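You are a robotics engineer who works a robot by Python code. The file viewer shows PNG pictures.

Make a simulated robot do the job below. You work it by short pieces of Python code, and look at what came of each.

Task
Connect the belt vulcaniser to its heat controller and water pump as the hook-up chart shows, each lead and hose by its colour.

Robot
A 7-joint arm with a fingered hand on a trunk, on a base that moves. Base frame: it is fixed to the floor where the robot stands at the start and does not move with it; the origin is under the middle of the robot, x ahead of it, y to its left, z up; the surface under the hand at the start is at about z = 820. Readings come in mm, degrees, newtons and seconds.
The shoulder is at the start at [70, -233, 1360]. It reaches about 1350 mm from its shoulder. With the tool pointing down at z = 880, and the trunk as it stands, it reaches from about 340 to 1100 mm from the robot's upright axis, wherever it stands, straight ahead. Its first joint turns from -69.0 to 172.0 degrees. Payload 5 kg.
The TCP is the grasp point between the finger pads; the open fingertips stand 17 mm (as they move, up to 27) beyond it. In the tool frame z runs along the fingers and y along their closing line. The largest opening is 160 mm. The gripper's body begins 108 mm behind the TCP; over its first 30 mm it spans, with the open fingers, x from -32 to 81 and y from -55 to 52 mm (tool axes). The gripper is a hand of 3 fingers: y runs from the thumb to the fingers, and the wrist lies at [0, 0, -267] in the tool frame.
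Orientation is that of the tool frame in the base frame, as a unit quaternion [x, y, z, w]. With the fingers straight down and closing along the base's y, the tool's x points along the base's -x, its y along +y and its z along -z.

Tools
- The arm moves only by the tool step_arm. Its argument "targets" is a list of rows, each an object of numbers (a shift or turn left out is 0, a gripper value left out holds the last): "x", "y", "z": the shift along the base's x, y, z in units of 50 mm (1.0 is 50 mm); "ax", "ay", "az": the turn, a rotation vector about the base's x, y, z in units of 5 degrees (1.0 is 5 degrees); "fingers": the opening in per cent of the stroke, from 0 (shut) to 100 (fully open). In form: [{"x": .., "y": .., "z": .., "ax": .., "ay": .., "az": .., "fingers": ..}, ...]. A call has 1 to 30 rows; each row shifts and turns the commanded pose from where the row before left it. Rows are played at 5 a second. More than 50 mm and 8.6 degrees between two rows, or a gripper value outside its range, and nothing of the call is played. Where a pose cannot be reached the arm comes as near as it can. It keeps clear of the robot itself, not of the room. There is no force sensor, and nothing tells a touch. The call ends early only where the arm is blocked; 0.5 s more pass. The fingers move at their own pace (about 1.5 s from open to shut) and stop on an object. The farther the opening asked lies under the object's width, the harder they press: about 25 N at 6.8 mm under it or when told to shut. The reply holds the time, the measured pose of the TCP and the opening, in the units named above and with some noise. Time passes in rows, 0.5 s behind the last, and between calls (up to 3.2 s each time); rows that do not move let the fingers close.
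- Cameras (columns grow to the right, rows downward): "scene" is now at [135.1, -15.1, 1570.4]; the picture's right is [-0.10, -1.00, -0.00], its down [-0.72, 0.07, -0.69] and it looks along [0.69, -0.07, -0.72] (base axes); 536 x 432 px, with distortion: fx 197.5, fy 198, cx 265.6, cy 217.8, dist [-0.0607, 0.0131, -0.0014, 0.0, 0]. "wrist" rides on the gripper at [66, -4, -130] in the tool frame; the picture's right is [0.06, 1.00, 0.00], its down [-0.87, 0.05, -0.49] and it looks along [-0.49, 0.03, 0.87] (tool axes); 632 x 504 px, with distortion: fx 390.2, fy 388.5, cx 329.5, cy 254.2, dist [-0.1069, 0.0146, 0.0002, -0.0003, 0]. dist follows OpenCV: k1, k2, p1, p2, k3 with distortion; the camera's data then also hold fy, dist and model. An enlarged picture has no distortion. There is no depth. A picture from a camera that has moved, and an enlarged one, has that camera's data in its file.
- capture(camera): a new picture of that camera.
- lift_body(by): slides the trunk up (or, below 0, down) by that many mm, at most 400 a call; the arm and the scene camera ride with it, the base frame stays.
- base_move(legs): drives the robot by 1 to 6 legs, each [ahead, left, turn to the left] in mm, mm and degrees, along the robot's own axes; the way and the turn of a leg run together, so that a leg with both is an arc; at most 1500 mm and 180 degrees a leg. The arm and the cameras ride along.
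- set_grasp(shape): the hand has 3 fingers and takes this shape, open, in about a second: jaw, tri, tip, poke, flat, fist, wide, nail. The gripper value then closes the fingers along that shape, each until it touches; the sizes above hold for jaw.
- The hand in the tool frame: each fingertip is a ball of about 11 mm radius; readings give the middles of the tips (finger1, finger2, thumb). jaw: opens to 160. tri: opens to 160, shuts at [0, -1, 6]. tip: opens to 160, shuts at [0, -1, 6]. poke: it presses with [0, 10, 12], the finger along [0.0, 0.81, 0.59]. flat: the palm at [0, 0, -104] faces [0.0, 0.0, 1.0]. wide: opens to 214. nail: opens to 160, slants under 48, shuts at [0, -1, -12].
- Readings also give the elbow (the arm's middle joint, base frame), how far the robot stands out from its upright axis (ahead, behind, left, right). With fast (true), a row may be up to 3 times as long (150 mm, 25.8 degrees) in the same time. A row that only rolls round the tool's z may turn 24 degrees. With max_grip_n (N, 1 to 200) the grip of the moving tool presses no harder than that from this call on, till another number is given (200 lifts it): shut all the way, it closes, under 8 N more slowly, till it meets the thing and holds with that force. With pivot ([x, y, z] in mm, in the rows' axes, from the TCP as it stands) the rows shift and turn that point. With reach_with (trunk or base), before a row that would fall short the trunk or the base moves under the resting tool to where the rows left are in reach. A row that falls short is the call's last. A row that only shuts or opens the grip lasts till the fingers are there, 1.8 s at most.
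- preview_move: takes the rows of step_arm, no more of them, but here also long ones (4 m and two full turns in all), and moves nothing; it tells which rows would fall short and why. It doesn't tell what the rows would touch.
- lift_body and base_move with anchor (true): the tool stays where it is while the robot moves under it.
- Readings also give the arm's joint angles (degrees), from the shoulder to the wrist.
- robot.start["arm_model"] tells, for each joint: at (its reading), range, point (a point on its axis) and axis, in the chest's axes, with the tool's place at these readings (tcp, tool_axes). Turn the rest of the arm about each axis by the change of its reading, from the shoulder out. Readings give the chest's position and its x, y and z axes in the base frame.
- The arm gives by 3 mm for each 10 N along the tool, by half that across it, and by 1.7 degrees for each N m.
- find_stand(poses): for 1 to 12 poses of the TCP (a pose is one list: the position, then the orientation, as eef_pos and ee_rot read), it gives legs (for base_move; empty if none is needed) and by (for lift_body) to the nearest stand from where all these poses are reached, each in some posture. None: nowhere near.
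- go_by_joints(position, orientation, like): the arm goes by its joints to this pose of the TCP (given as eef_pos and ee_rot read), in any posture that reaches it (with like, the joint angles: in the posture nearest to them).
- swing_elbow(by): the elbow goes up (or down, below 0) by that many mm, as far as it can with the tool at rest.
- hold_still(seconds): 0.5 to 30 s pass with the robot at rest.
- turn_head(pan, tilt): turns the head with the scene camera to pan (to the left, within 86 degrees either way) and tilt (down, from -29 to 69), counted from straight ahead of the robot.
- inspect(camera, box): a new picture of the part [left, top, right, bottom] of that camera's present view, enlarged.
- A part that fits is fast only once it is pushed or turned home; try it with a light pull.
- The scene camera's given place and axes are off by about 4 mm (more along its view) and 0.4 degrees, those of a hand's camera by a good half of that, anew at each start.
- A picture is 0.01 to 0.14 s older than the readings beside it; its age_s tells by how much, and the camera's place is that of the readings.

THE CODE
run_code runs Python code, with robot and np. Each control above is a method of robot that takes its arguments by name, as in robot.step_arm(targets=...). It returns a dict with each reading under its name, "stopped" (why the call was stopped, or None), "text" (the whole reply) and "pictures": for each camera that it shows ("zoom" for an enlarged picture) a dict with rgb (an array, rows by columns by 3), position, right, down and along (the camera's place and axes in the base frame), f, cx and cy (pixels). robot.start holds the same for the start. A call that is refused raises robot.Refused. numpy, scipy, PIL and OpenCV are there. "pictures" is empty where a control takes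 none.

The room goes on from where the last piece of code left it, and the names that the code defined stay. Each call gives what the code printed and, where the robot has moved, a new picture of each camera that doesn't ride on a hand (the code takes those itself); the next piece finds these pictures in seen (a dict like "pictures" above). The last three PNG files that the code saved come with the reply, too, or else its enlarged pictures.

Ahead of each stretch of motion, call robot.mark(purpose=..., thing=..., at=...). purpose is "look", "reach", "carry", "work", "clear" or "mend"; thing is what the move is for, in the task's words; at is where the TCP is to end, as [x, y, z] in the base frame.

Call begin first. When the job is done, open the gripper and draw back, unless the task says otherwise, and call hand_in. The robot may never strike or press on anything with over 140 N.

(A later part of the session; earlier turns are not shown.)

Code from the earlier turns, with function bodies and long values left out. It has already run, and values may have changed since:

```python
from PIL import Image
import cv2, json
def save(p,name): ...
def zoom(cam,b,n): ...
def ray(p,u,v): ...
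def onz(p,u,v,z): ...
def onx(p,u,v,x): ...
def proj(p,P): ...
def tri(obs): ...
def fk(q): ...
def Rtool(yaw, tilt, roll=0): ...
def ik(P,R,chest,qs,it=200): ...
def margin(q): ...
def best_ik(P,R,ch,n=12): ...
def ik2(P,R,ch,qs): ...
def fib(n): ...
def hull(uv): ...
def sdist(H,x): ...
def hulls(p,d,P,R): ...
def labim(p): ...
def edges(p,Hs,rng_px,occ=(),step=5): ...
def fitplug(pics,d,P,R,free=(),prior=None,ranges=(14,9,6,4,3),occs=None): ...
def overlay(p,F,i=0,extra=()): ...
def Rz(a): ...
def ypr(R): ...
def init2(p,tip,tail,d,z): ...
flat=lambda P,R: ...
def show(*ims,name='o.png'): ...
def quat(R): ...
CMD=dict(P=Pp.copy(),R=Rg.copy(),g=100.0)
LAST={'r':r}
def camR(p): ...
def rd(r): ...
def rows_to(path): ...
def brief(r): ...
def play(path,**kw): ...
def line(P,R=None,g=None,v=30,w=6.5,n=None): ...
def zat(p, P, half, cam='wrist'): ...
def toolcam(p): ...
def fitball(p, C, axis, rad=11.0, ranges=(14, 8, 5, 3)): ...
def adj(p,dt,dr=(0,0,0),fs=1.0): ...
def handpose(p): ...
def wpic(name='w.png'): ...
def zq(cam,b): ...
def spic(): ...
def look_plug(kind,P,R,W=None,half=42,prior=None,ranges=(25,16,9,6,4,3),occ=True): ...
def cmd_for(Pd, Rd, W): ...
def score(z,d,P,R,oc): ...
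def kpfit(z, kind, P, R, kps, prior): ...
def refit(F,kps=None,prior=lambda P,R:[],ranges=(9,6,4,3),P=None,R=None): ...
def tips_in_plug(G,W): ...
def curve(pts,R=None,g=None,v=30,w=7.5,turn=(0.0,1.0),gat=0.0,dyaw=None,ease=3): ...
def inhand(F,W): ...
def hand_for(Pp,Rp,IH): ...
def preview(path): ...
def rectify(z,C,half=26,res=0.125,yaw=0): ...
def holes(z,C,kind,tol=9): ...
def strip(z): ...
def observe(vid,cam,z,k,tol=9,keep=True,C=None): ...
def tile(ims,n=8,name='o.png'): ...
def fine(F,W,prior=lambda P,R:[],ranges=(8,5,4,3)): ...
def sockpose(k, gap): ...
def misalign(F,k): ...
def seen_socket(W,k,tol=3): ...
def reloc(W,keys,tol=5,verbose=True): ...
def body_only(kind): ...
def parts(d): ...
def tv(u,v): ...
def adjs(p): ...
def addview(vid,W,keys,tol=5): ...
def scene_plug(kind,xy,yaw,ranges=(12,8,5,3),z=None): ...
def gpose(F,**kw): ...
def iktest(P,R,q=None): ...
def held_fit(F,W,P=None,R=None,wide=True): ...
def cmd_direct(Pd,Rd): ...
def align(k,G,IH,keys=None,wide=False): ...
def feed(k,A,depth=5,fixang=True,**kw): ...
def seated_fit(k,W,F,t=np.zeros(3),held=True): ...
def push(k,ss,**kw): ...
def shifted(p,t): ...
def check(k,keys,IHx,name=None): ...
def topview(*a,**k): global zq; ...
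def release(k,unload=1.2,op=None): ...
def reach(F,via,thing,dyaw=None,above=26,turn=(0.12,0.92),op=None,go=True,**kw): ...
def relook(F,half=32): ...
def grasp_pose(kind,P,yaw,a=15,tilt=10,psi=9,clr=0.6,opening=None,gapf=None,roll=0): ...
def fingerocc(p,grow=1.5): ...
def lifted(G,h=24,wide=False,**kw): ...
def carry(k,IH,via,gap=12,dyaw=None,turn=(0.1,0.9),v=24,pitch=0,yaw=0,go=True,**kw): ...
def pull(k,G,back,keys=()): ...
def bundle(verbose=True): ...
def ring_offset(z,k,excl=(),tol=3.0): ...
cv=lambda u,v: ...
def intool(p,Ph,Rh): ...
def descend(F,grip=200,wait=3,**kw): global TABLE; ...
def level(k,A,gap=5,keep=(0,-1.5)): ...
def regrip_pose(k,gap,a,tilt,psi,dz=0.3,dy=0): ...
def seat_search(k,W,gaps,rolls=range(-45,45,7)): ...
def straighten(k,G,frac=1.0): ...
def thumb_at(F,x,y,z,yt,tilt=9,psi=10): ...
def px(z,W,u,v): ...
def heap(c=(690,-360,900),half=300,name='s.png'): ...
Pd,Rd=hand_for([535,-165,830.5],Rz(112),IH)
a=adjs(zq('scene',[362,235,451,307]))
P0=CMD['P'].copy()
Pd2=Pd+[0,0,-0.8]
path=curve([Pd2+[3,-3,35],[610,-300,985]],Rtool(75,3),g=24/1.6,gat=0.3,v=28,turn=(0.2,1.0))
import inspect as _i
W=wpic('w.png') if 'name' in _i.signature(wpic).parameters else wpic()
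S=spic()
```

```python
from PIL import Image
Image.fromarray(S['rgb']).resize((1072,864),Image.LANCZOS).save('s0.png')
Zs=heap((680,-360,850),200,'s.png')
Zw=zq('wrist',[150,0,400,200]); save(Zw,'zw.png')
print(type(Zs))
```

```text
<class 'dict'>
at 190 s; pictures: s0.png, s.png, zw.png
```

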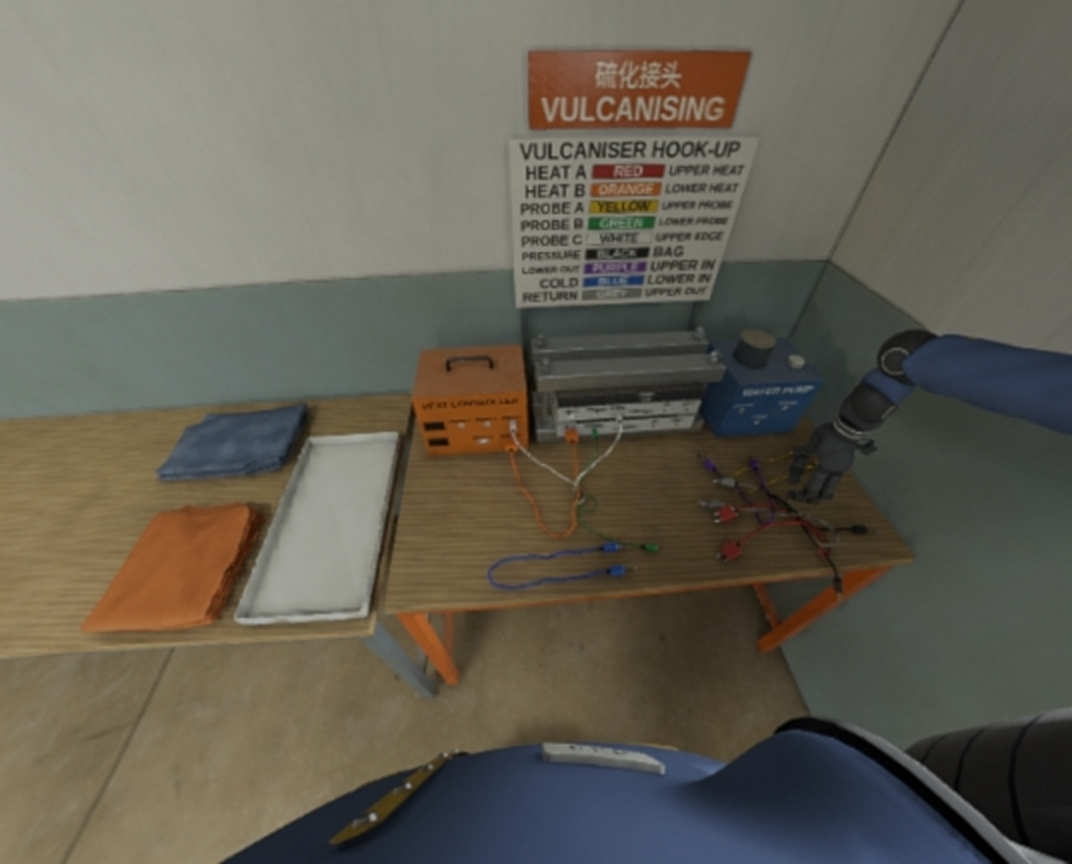

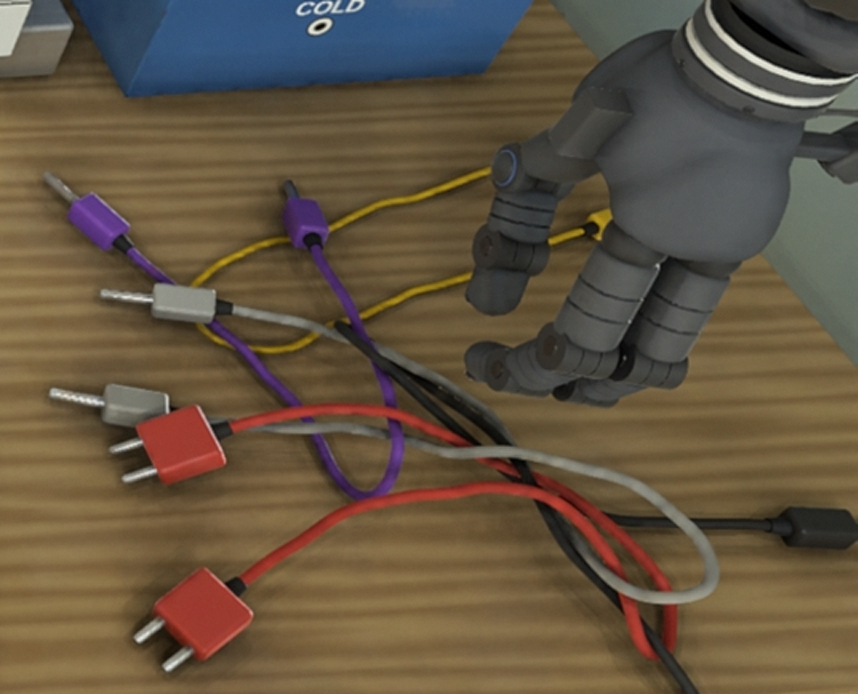

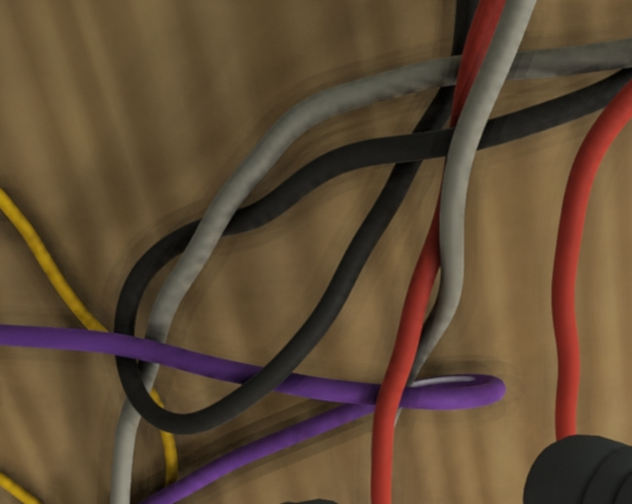

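```python
import cv2
Zs2=heap((700,-345,845),75,'s.png')
print(Zs2['rgb'].shape, Zw['rgb'].shape)
print({k:Zs2[k] for k in ['position','f','cx','cy']})
# rays of wrist points along black, projected in the scene zoom at heights
pts={'a0':(410,148),'a1':(300,178),'a2':(215,225),'a3':(128,295),'a4':(125,345),'a5':(142,400),'T':(185,421),'b1':(230,405),'b2':(265,380),'b3':(305,335),'b4':(345,275),'b5':(385,200)}
im=Zs2['rgb'].copy()
for n,(u,v) in pts.items():
    prev=None
    for z in (823,833,843,853,863,873,883):
        P=onz(Zw,u,v,z); q=proj(Zs2,P)
        q=(int(q[0]),int(q[1]))
        cv2.circle(im,q,2,(0,255,0) if z!=823 else (0,0,255),-1)
        if prev: cv2.line(im,prev,q,(0,255,255),1)
        prev=q
    cv2.putText(im,n,q,cv2.FONT_HERSHEY_SIMPLEX,0.5,(255,255,255),1)
Image.fromarray(im).save('o.png')
```

```text
(434, 536, 3) (504, 632, 3)
{'position': array([ 140.17,  358.22, 1712.02]), 'f': 1106.9, 'cx': -414.7, 'cy': 68.3}
Traceback (most recent call last):
  File "code98", line 12, in <module>
    q=(int(q[0]),int(q[1]))
       ~~~^^^^^^
TypeError: only length-1 arrays can be converted to Python scalars
at 190 s; pictures: s.png
```

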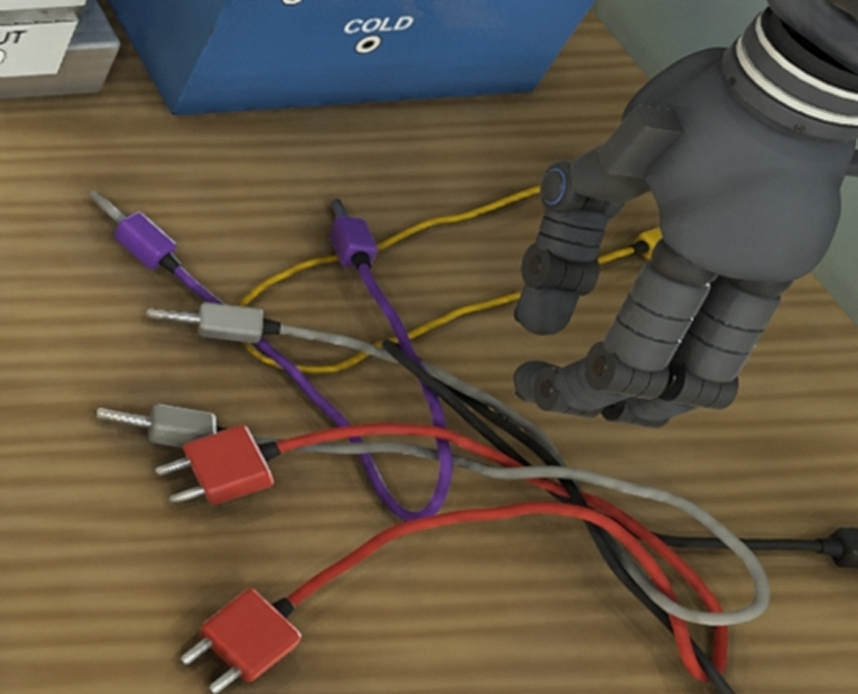

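```python
def pj(p,P): return np.ravel(proj(p,P))[:2]
sc=3
im=cv2.resize(Zs2['rgb'],None,fx=sc,fy=sc,interpolation=cv2.INTER_CUBIC)
im=np.clip(im.astype(float)*1.5,0,255).astype(np.uint8)
for n,(u,v) in pts.items():
    prev=None
    for z in (823,833,843,853,863,873,883):
        P=onz(Zw,u,v,z); q=(pj(Zs2,P)+0.5)*sc
        q=(int(q[0]),int(q[1]))
        cv2.circle(im,q,2,(0,255,0) if z!=823 else (0,0,255),-1)
        if prev: cv2.line(im,prev,q,(0,255,255),1)
        prev=q
    cv2.putText(im,n,q,cv2.FONT_HERSHEY_SIMPLEX,0.5,(255,255,255),1)
Image.fromarray(im[450:1050,550:1350]).save('o.png')
```

```text
at 190 s; pictures: o.png
```

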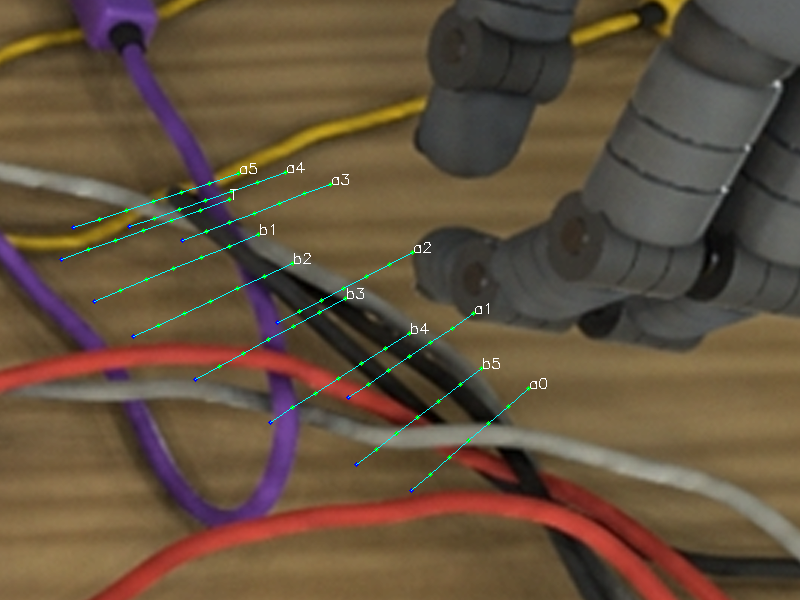

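```python
from scipy.interpolate import splprep, splev
def dense(p,n=200):
    p=np.array(p,float); tck,u=splprep(p.T,s=0,k=min(3,len(p)-1)); return np.array(splev(np.linspace(0,1,n),tck)).T
wp={'P':[(0,335),(70,337),(130,346),(200,365),(270,381),(340,392),(410,398),(470,398)],
'R':[(470,70),(455,150),(435,240),(415,320),(397,390),(384,440),(382,500)],
'Ga':[(520,0),(490,80),(462,150),(452,220),(450,290),(435,340),(415,380)],
'Gb':[(440,75),(370,88),(310,110),(270,150),(225,205),(185,270),(160,320),(145,385),(125,430),(120,500)],
'a':[(560,110),(490,135),(410,148),(340,160),(300,178),(255,212),(190,235)],
'b':[(142,400),(185,421),(230,405),(265,380),(305,335),(345,275),(385,200)]}
sp={'P':[(133,50),(160,110),(195,165),(225,220),(255,285),(277,350),(285,420),(275,480),(245,512)],
'R':[(0,378),(80,360),(180,353),(270,362),(330,380),(400,415),(470,455),(540,485)],
'Ga':[(0,395),(150,390),(240,400),(320,420),(385,437),(470,433),(560,440),(680,475)],
'Gb':[(0,175),(100,190),(160,212),(260,248),(330,280),(400,320),(460,370),(505,420)],
'a':[(290,278),(330,297),(380,325),(440,375),(490,420),(530,480),(560,540)],
'b':[(172,192),(215,235),(260,268),(320,320),(380,380),(440,425)]}
C3={}
for k in wp:
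    s=(dense(sp[k])+[550,450])/3-0.5
    out=[]
    for u,v in wp[k]:
        best=None
        for z in np.arange(820,910,1.):
            P=np.ravel(onz(Zw,u,v,z)); d=np.min(np.linalg.norm(s-pj(Zs2,P),axis=1))
            if best is None or d<best[0]: best=(d,P)
        out.append(best[1])
    C3[k]=np.array(out); print(k); print(np.round(C3[k]))
```

```text
P
[[ 738. -333.  847.]
 [ 716. -330.  852.]
 [ 698. -325.  857.]
 [ 678. -317.  864.]
 [ 659. -310.  869.]
 [ 640. -304.  872.]
 [ 622. -298.  871.]
 [ 606. -293.  863.]]
R
[[ 590. -371.  852.]
 [ 597. -355.  858.]
 [ 607. -336.  866.]
 [ 615. -319.  873.]
 [ 624. -303.  876.]
 [ 631. -289.  875.]
 [ 636. -271.  872.]]
Ga
[[ 578. -381.  883.]
 [ 587. -368.  881.]
 [ 596. -356.  877.]
 [ 601. -341.  872.]
 [ 605. -323.  866.]
 [ 612. -311.  865.]
 [ 620. -300.  862.]]
Gb
[[ 598. -371.  858.]
 [ 616. -372.  853.]
 [ 632. -370.  851.]
 [ 644. -364.  853.]
 [ 660. -354.  853.]
 [ 677. -340.  851.]
 [ 690. -328.  848.]
 [ 702. -311.  848.]
 [ 714. -298.  845.]
 [ 727. -275.  841.]]
a
[[ 570. -358.  860.]
 [ 588. -357.  866.]
 [ 608. -358.  864.]
 [ 627. -358.  858.]
 [ 638. -356.  856.]
 [ 653. -351.  854.]
 [ 675. -347.  841.]]
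b
[[ 699. -310.  860.]
 [ 685. -304.  870.]
 [ 671. -307.  873.]
 [ 659. -312.  874.]
 [ 645. -321.  871.]
 [ 632. -332.  864.]
 [ 618. -347.  855.]]
at 190 s; pictures: none, as the robot has not moved
```

```python
def up(p,name,sc=2.5,g=1.4):
    im=cv2.resize(p['rgb'],None,fx=sc,fy=sc,interpolation=cv2.INTER_CUBIC)
    Image.fromarray(np.clip(im.astype(float)*g,0,255).astype(np.uint8)).save(name)
Zs3=heap((520,-400,840),75,'s.png'); up(Zs3,'s.png')
Zw2=zq('wrist',[290,0,520,184]); up(Zw2,'zw.png',1.6,1.2)
print(LAST['r'].keys()); print(LAST['r']['text'][:1500])
```

```text
dict_keys(['stopped', 'text', 'time_s', 'eef_pos', 'ee_rot', 'grip_width', 'shape', 'fingertips', 'joint angles', 'elbow', "joints allow a turn about the tool's z of", 'trunk travel left (down, up)', 'robot x, y, heading', 'stands out', 'chest position', 'chest axes', 'head pan, tilt', 'pictures'])
time_s: 189.9
eef_pos: [610.8, -300.1, 984.0]
ee_rot: [-0.607, 0.794, 0.019, 0.023]
grip_width: 23.4
shape: tip
fingertips: [[14.9, 22.4, 5.3], [-13.8, 21.9, 5.6], [-0.5, -24.3, 5.2]]
joint angles: [88.0, 79.5, -106.6, 96.9, -69.9, 0.0, -57.9]
elbow: [207.3, -400.9, 1488.6]
joints allow a turn about the tool's z of: [230.0, -110.0]
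trunk travel left (down, up): [-890.0, 50.0]
robot x, y, heading: [-0.2, 378.6, -0.1]
stands out: [688.0, 280.0, 280.0, 866.0]
chest position: [5.1, 368.2, 1502.1]
chest axes: [[1.0, -0.0006, -0.003], [0.0006, 1.0, 0.0065], [0.003, -0.0065, 1.0]]
head pan, tilt: [-5.7, 46.3]
at 190 s; pictures: s.png, zw.png
```

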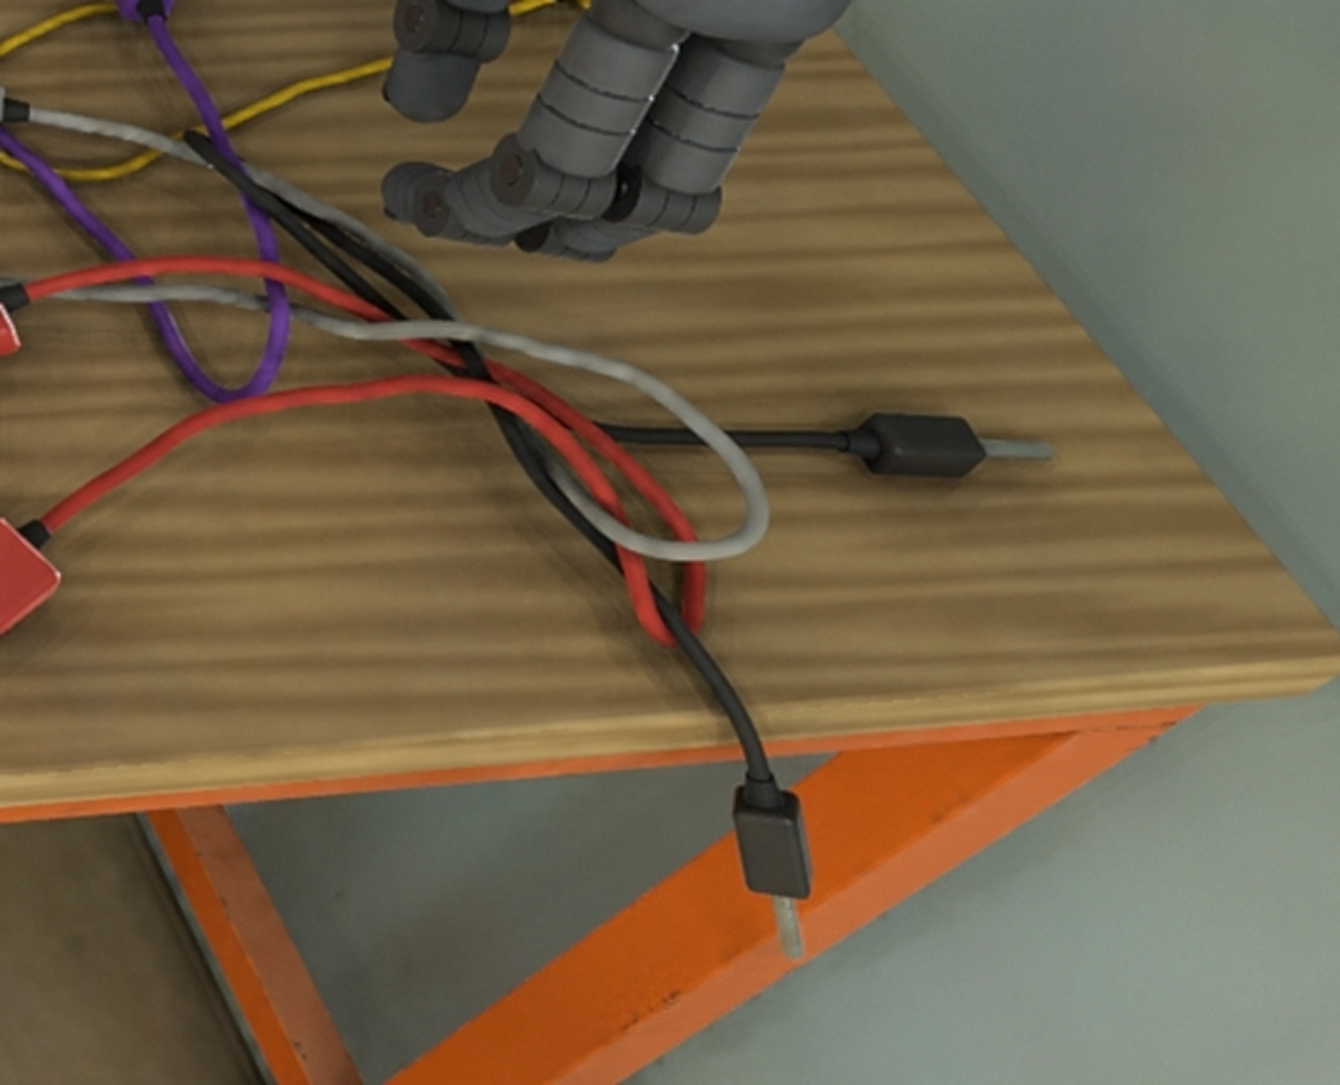

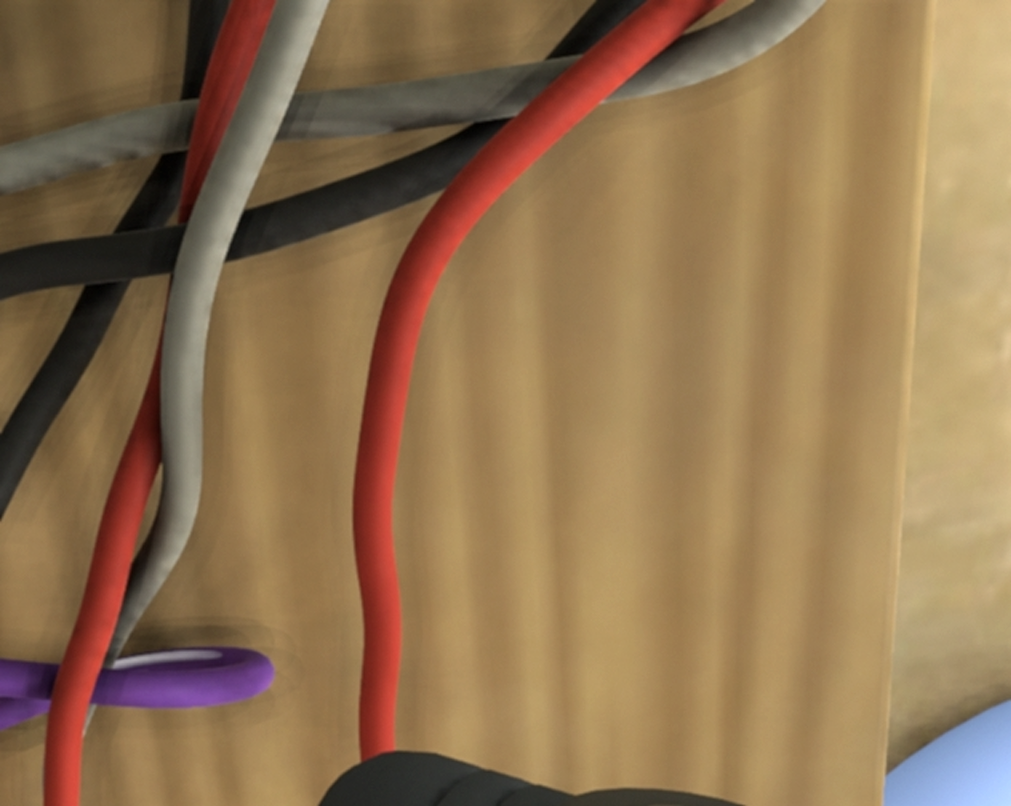

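```python
def dense3(p,n=120):
    tck,u=splprep(np.array(p).T,s=0,k=3); return np.array(splev(np.linspace(0,1,n),tck)).T
D3={k:dense3(v) for k,v in C3.items()}
def tipset(P,R,op):
    out=[]
    for x,s in ((15,1),(-15,1),(0,-1)):
        for t in (0,8,16,24):
            out.append(P+R@np.array([x,s*(op/2+11+t*0.6),6-t*0.8]))
    return np.array(out)
others=np.vstack([D3[k] for k in D3 if k!='b'])
res=[]
b=D3['b']
for i in range(10,112,3):
    t=b[i+3]-b[i-3]; yw=np.degrees(np.arctan2(t[1],t[0])); 
    for flip in (0,180):
        for dy in (-15,0,15):
            for off in (-3,0,3):
                R=Rtool(yw+flip+dy,0)
                P=b[i]+R@np.array([0,off,-4.])
                T=tipset(P,R,16)
                # sweep down
                T=np.vstack([T+[0,0,h] for h in (0,5,10)])
                c=np.min(np.linalg.norm(T[:,None]-others[None],axis=2))-14.3
                cb=np.min(np.linalg.norm(T[:,None]-b[None],axis=2))-14.3
                res.append((min(c,cb),c,cb,i,np.round(b[i]),round(yw+flip+dy),off))
res.sort(key=lambda r:-r[0])
for r in res[:10]: print(r)
print([r for r in res if abs((r[5]-40+180)%360-180)<60][:4])
for dyaw in (145,-215):
    path=curve([np.array([625,-315,960.]),np.array([641,-325,900.])],Rtool(220,0),g=10,w=8,dyaw=dyaw)
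    print(dyaw,len(path)); 
    try: print(preview(path))
    except Exception as e: print(e)
```

```text
(np.float64(0.04156294874370481), np.float64(0.04156294874370481), np.float64(0.3983518402185542), 49, array([ 662., -310.,  874.]), -170, 3)
(np.float64(-0.12948472327248162), np.float64(-0.08632645176650477), np.float64(-0.12948472327248162), 37, array([ 672., -307.,  873.]), 2, -3)
(np.float64(-0.22203704008266456), np.float64(-0.031191376252367675), np.float64(-0.22203704008266456), 25, array([ 682., -305.,  871.]), -159, 3)
(np.float64(-0.24248047225386138), np.float64(-0.24248047225386138), np.float64(2.4226992938682983), 43, array([ 667., -308.,  874.]), 6, 0)
(np.float64(-0.40220426906346063), np.float64(0.739494128345747), np.float64(-0.40220426906346063), 40, array([ 669., -308.,  873.]), 4, -3)
(np.float64(-0.48559519174314936), np.float64(-0.48559519174314936), np.float64(0.09130439672684254), 46, array([ 664., -309.,  874.]), -172, 3)
(np.float64(-0.952146444940638), np.float64(-0.952146444940638), np.float64(0.7956848258477738), 22, array([ 684., -304.,  870.]), -163, 3)
(np.float64(-0.961437634662488), np.float64(0.1255197654334399), np.float64(-0.961437634662488), 28, array([ 679., -305.,  872.]), -156, 3)
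(np.float64(-0.9735317825650949), np.float64(-0.9735317825650949), np.float64(-0.11410741631573984), 43, array([ 667., -308.,  874.]), -174, 3)
(np.float64(-1.1756409398507017), np.float64(-1.1756409398507017), np.float64(2.319310123584163), 46, array([ 664., -309.,  874.]), 8, 0)
[(np.float64(-0.12948472327248162), np.float64(-0.08632645176650477), np.float64(-0.12948472327248162), 37, array([ 672., -307.,  873.]), 2, -3), (np.float64(-0.24248047225386138), np.float64(-0.24248047225386138), np.float64(2.4226992938682983), 43, array([ 667., -308.,  874.]), 6, 0), (np.float64(-0.40220426906346063), np.float64(0.739494128345747), np.float64(-0.40220426906346063), 40, array([ 669., -308.,  873.]), 4, -3), (np.float64(-1.1756409398507017), np.float64(-1.1756409398507017), np.float64(2.319310123584163), 46, array([ 664., -309.,  874.]), 8, 0)]
145 21
would fall short: row 17, 18, 19, 20 (row 17: joint 3, 7 at its end (1 is at the shoulder); short by 3.0 mm and 4.0 degrees; another posture of the arm reaches the last pose; with reach_with the robot looks for a place from which the rows are in reach)
fingertips at the last pose, as now bent (base frame): [[667.0, -333.0, 894.0], [644.0, -352.0, 894.0], [626.0, -308.0, 895.0]]
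None
-215 30
every row is in reach
fingertips at the last pose, as now bent (base frame): [[666.0, -333.0, 894.0], [643.0, -353.0, 894.0], [625.0, -308.0, 895.0]]
None
at 190 s; pictures: scene
```

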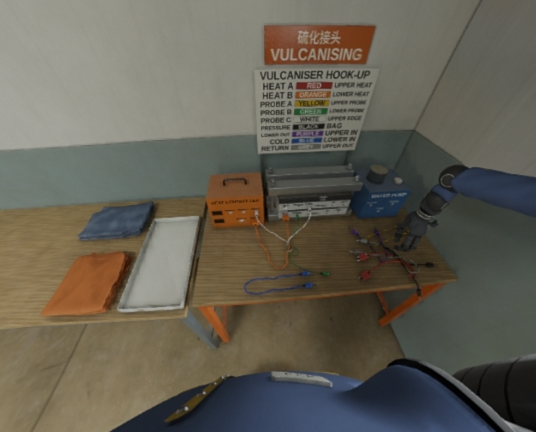

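```python
for rl in (30,-30):
    print(rl, np.round(Rtool(10,0,rl),2).T)
rl=30 if Rtool(10,0,30)[2,1]<0 else -30
Rk=Rtool(12,0,rl)
ck=np.array([676,-306,872.])
Pk=ck-Rk@np.array([0,0,4.])
Pab=Pk-Rk[:,2]*35
Wold=W; Zwold=Zw
path=curve([ (CMD['P']+Pab)/2+[0,8,8],Pab],Rk,g=14,w=7.5)
print(len(path)); preview(path)
robot.mark(purpose='mend',thing='black hose: pinch its bend to draw it out of the red lead',at=[float(x) for x in Pk])
r=play(path); brief(r)
W=wpic()
Zw=zat(W,ck,45); up(Zw,'zw.png',1.5,1.2)
```

```text
30 [[-0.98 -0.17  0.  ]
 [-0.15  0.85  0.5 ]
 [-0.09  0.49 -0.87]]
-30 [[-0.98 -0.17  0.  ]
 [-0.15  0.85 -0.5 ]
 [ 0.09 -0.49 -0.87]]
12
every row is in reach
fingertips at the last pose, as now bent (base frame): [[654.0, -275.0, 889.0], [683.0, -269.0, 890.0], [677.0, -311.0, 913.0]]
t 192.8 stopped None pos [ 672.6 -288.7  904.8] err [ 0.65 -1.77 -0.97] [ 0.29 -0.07  0.03] w 22.9 q [81.4, 63.6, -112.1, 97.5, -73.2, -35.5, 25.2] tips [[14.9, 22.4, 5.3], [-13.8, 21.9, 5.6], [-0.5, -24.3, 5.2]]
t 192.8 stopped None pos [ 672.6 -288.7  904.8] err [ 0.65 -1.77 -0.97] [ 0.29 -0.07  0.03] w 22.9 q [81.4, 63.6, -112.1, 97.5, -73.2, -35.5, 25.2] tips [[14.9, 22.4, 5.3], [-13.8, 21.9, 5.6], [-0.5, -24.3, 5.2]]
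at 193 s; pictures: scene, w.png, zw.png
```

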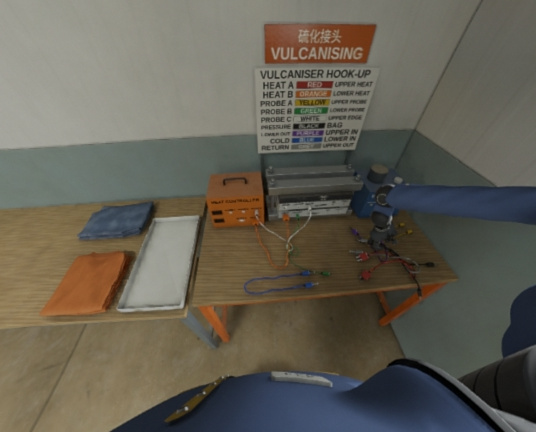

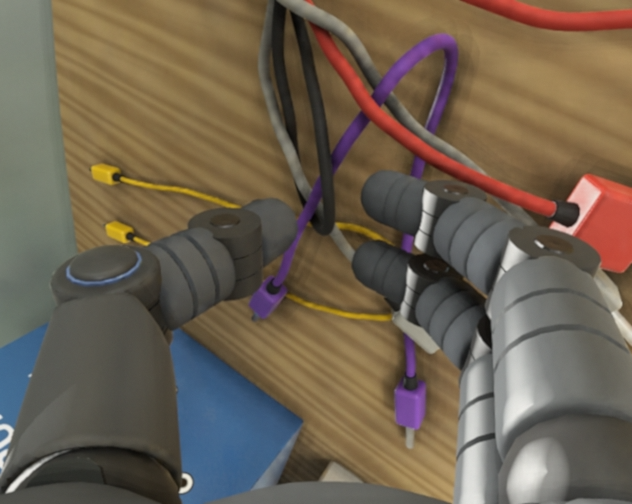

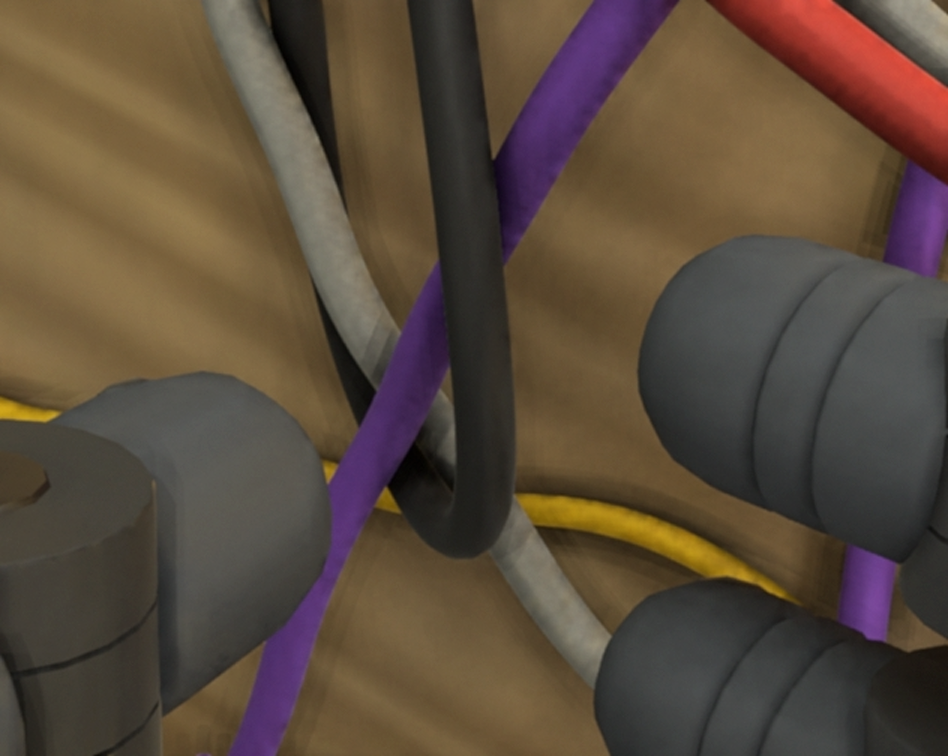

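```python
def match(pa,la,pb,lb,zr=(820,910)):
    s=dense(lb,400); out=[]
    for u,v in la:
        best=None
        for z in np.arange(*zr,0.5):
            P=np.ravel(onz(pa,u,v,z)); d=np.min(np.linalg.norm(s-pj(pb,P),axis=1))
            if best is None or d<best[0]: best=(d,P)
        out.append(best[1])
    return np.array(out)
lb=np.array([(445,0),(455,120),(470,250),(480,380),(485,470),(478,520)])/1.5
b3=match(Zwold,[(160,415),(185,421),(210,416),(230,405),(265,380),(305,335)],Zw,lb)
lp=np.array([(635,0),(560,130),(480,245),(420,360),(360,480),(300,620),(250,756)])/1.5
p3=match(Zwold,[(70,337),(130,346),(200,365),(270,381),(340,392)],Zw,lp)
print(np.round(b3,1)); print(np.round(p3,1))
print('tool', np.round((b3-Pk)@Rk,1)); print(np.round((p3-Pk)@Rk,1))
```

```text
[[ 694.8 -305.4  862.5]
 [ 686.  -304.   868.5]
 [ 677.5 -304.8  871.5]
 [ 670.7 -307.   872.5]
 [ 659.  -311.7  872.5]
 [ 645.8 -320.1  868. ]]
[[ 717.3 -328.9  848.5]
 [ 699.4 -323.9  853. ]
 [ 678.8 -316.5  861. ]
 [ 659.4 -309.6  866.5]
 [ 640.7 -303.1  868. ]]
tool [[-18.5   1.9  13.9]
 [-10.2   1.7   7.1]
 [ -1.8   1.    4. ]
 [  5.4  -0.1   3.5]
 [ 17.8  -2.    4.6]
 [ 32.4  -4.5  11.2]]
[[-35.7 -15.1  39.9]
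 [-19.2  -9.9  31.6]
 [ -0.6  -3.9  18.9]
 [ 17.    2.7   8.8]
 [ 33.9  10.8   2.4]]
at 193 s; pictures: none, as the robot has not moved
```

```python
Pk2=Pk+Rk@np.array([-1,0.5,1.5])
path=line(Pk2,Rk,g=14,v=14)
path+= [(Pk2,Rk,0)]*3 if isinstance(path[0],tuple) else None
print(path[-1])
r=play(path,max_grip_n=25)
W=wpic()
Zw=zat(W,ck,45); up(Zw,'zw.png',1.5,1.2)
```

```text
(array([ 676.63, -304.15,  873.92]), array([[-0.98, -0.18,  0.1 ],
       [-0.21,  0.85, -0.49],
       [ 0.  , -0.5 , -0.87]]), 0)
t 195.4 stopped None pos [ 676.7 -305.4  874.3] err [ 0.07 -1.25  0.38] [ 0.29 -0.07  0.03] w 0.1 q [78.9, 63.0, -112.3, 93.7, -68.8, -35.5, 21.6] tips [[15.5, 9.2, 6.1], [-15.2, 7.9, 6.3], [0.2, -12.1, 4.7]]
at 196 s; pictures: scene, w.png, zw.png
```

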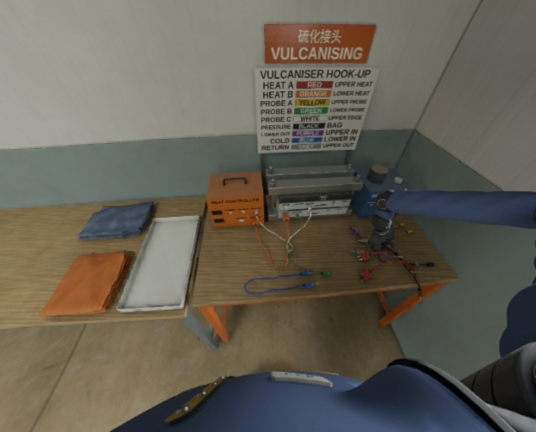

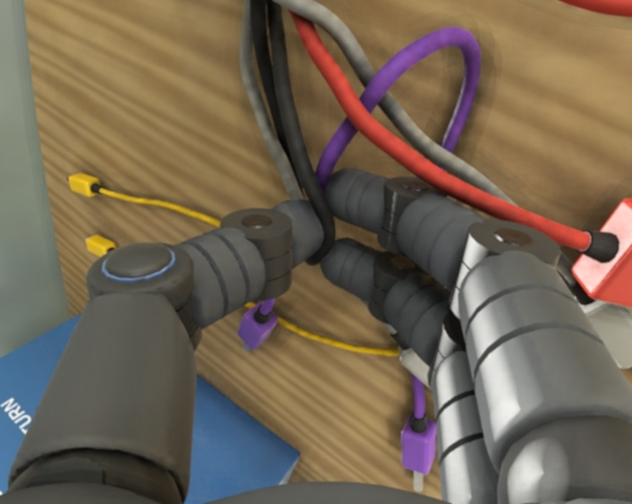

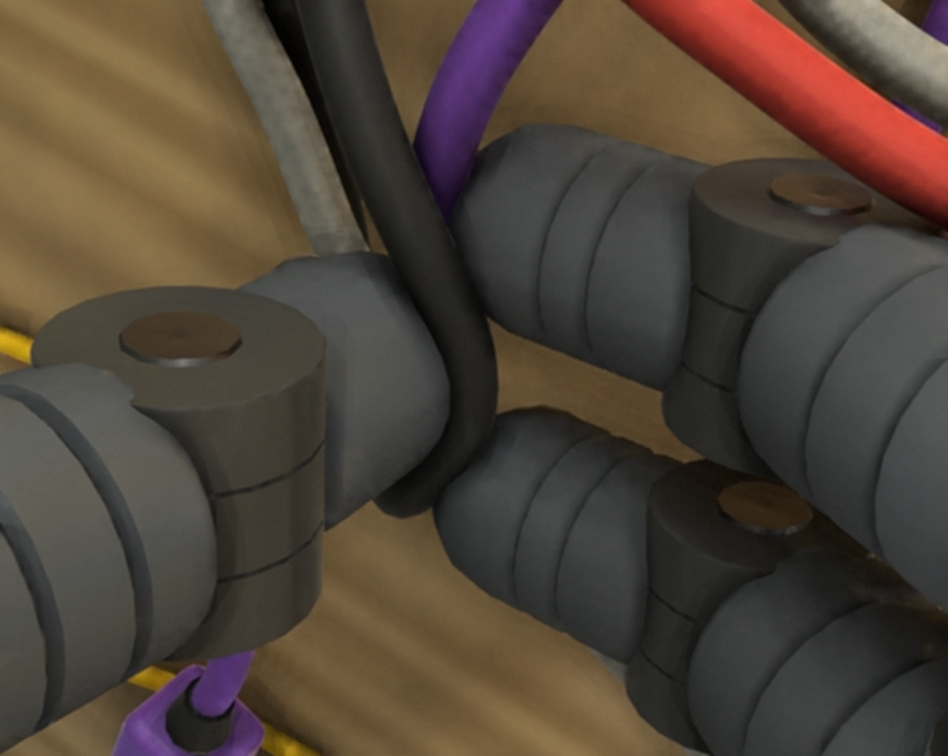

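```python
path=curve([np.array([700,-285,915.]),np.array([735,-255,1010.])],Rtool(25,0,0),g=0,v=16,w=5)
robot.mark(purpose='mend',thing='black hose: draw it out of the red lead',at=[735,-255,1010])
r=play(path)
W=wpic()
Zs=heap((650,-330,890),260,'s.png')
```

```text
t 198.7 stopped None pos [ 735.2 -255.9 1010.4] err [ 0.2 -0.9  0.4] [ 0.16 -0.2  -0.18] w 0.1 q [88.9, 66.2, -103.4, 86.3, -75.2, 0.1, -4.7] tips [[14.6, 8.3, 6.3], [-15.2, 7.9, 6.3], [0.0, -11.3, 5.4]]
at 200 s; pictures: scene, w.png, s.png
```

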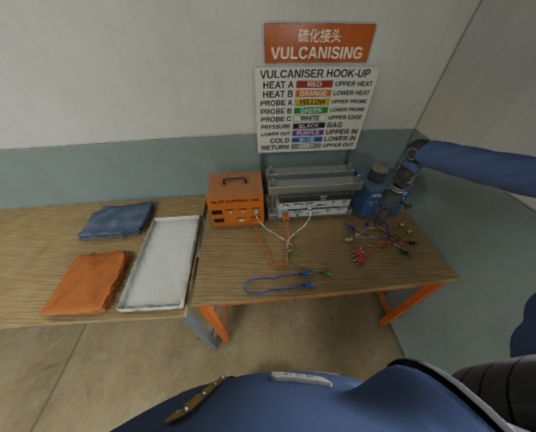

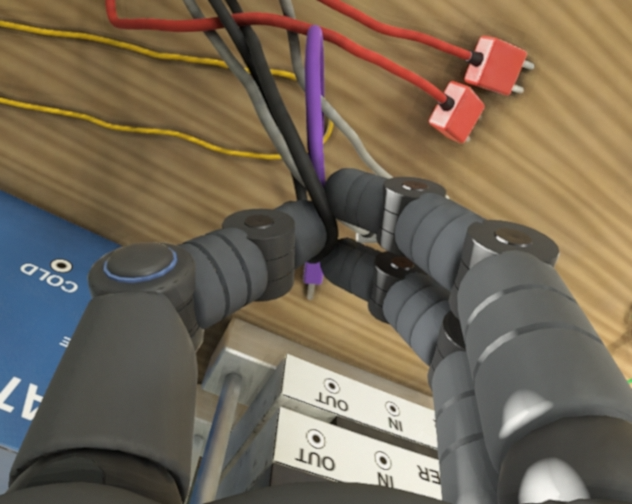

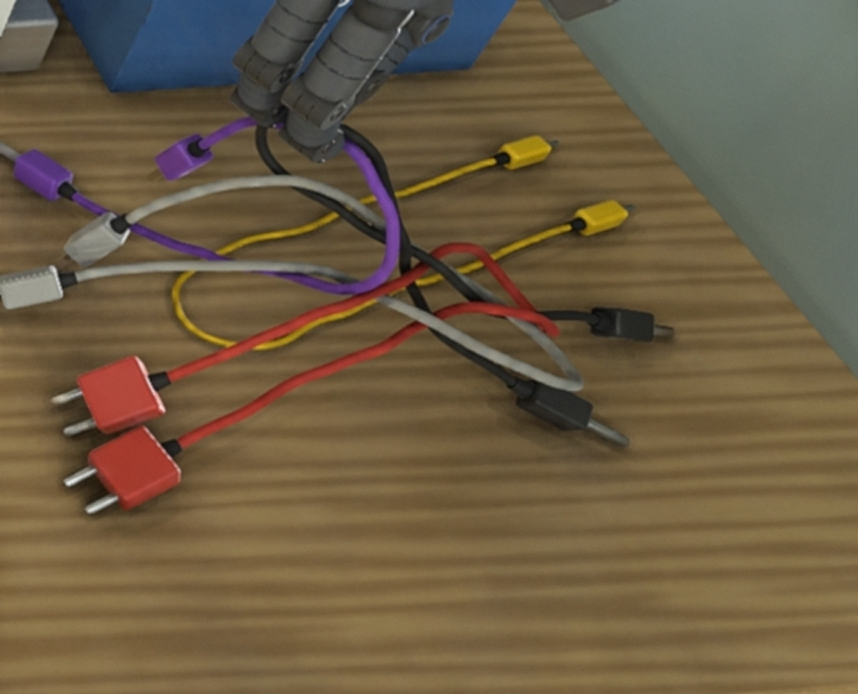

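```python
Zs=heap((690,-320,890),75,'s.png'); up(Zs,'s.png')
Zw=zq('wrist',[90,0,410,255]); up(Zw,'zw.png',1.5,1.2)
```

```text
at 200 s; pictures: s.png, zw.png
```

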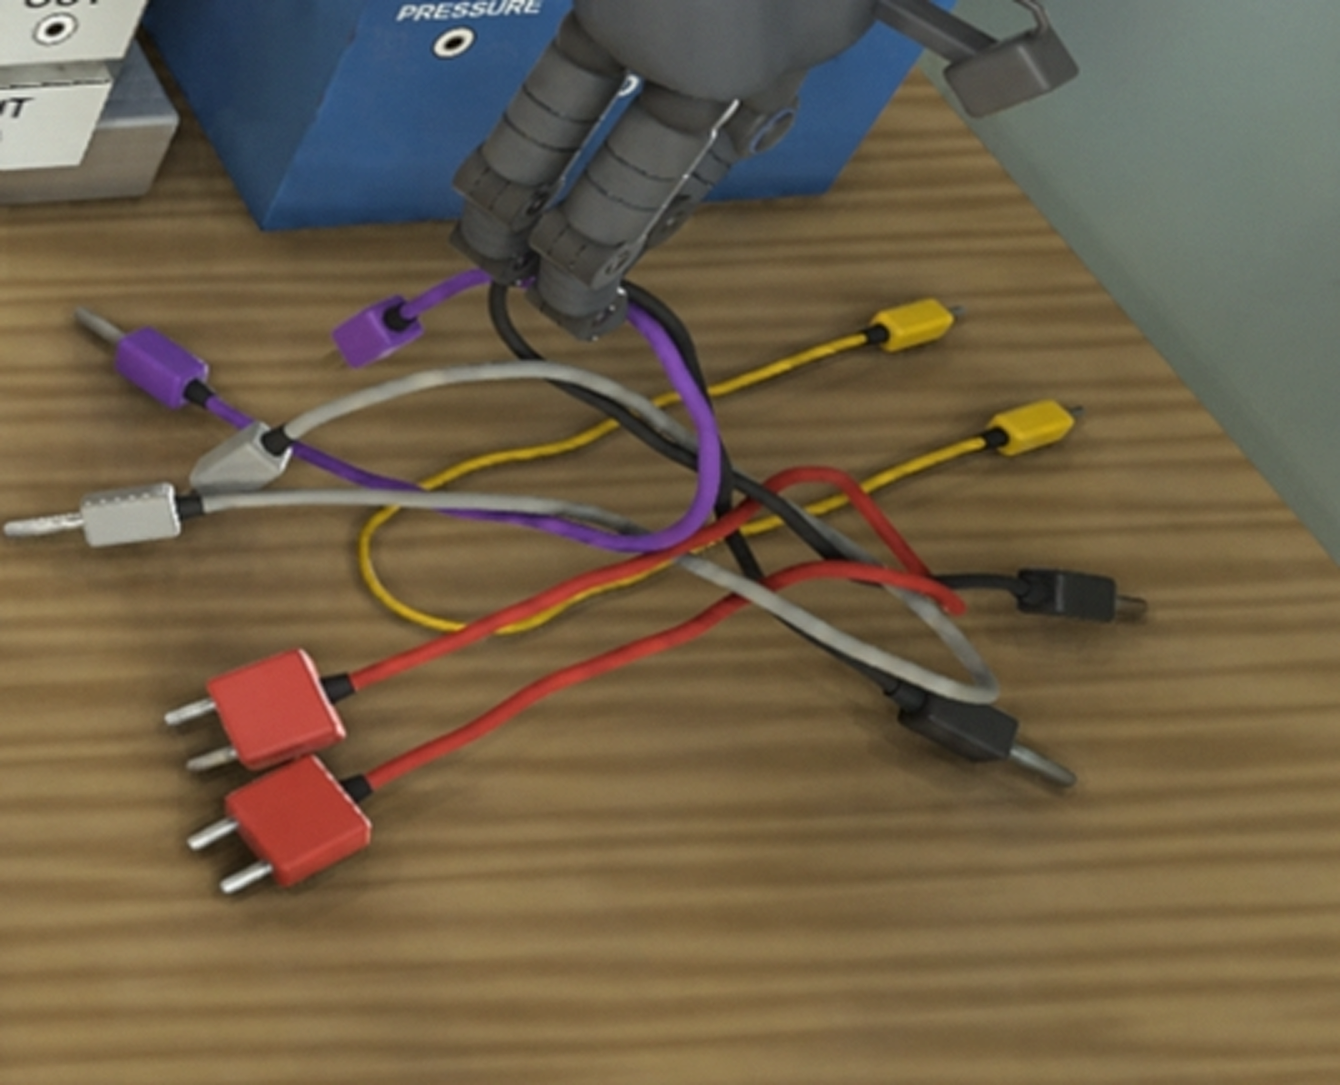

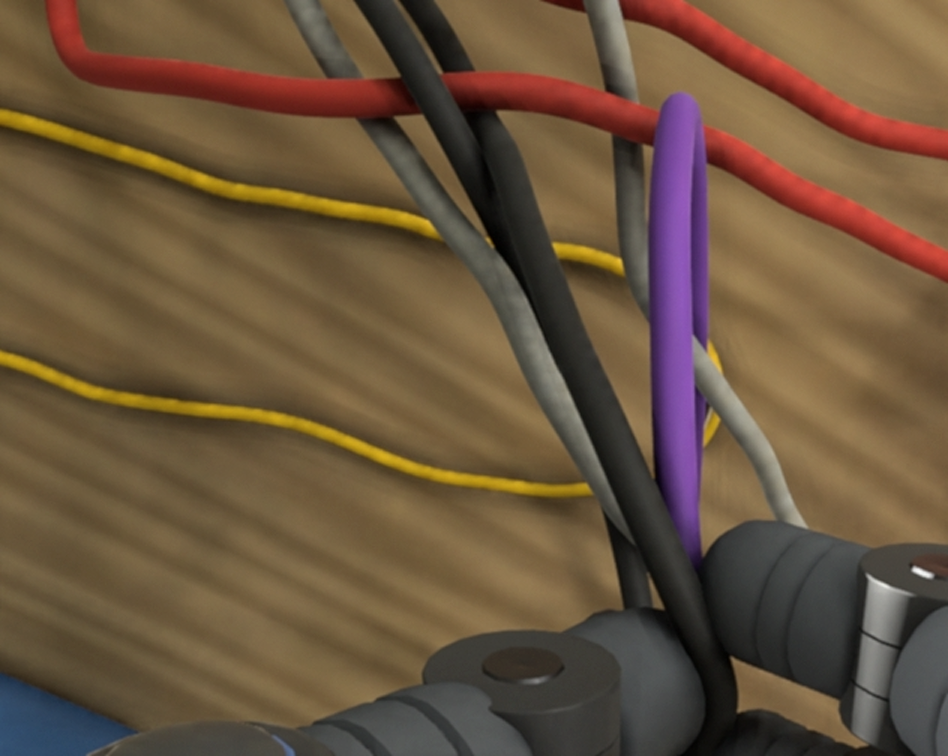

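```python
path=curve([np.array([735,-275,1090.]),np.array([730,-300,1170.])],Rtool(25,0,0),g=0,v=16,w=5)
robot.mark(purpose='mend',thing='black hose: draw it out of the red lead',at=[730,-300,1170])
r=play(path)
W=wpic()
Zs=heap((720,-300,960),280,'s.png'); up(Zs,'s.png',2.2)
```

```text
t 204.0 stopped None pos [ 729.5 -301.3 1170.8] err [-0.5 -1.3  0.8] [ 0.02 -0.11 -0.18] w 0.1 q [115.8, 66.9, -123.1, 87.0, -81.1, 9.9, -6.8] tips [[14.6, 8.3, 6.3], [-15.2, 7.9, 6.3], [0.0, -11.3, 5.4]]
at 204 s; pictures: scene, w.png, s.png
```

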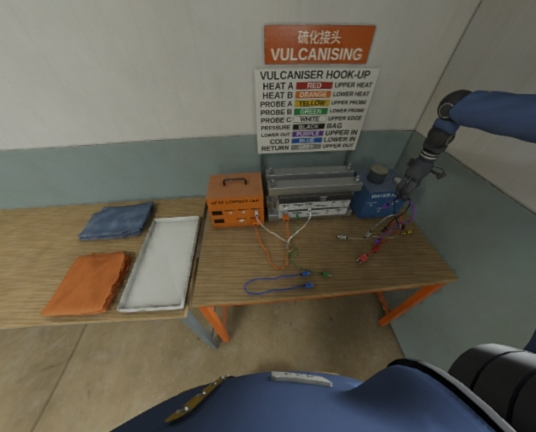

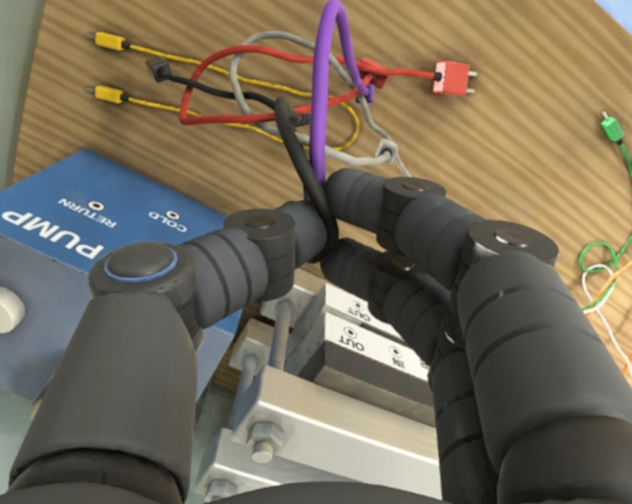

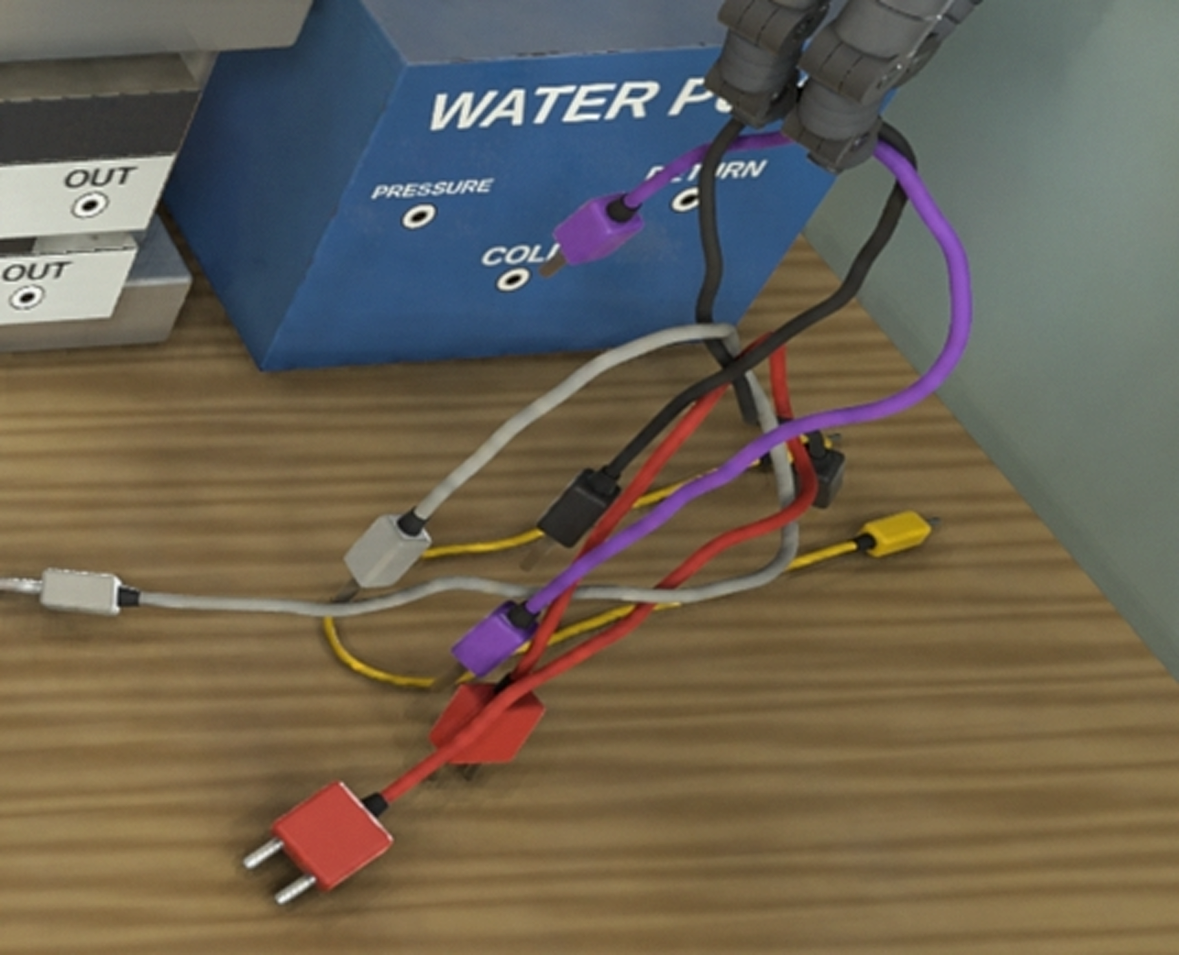

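```python
Zw=zq('wrist',[130,0,430,200]); up(Zw,'zw.png',1.8,1.2)
Zs=zq('scene',[370,195,430,255]); up(Zs,'s.png',2.2)
```

```text
at 204 s; pictures: zw.png, s.png
```

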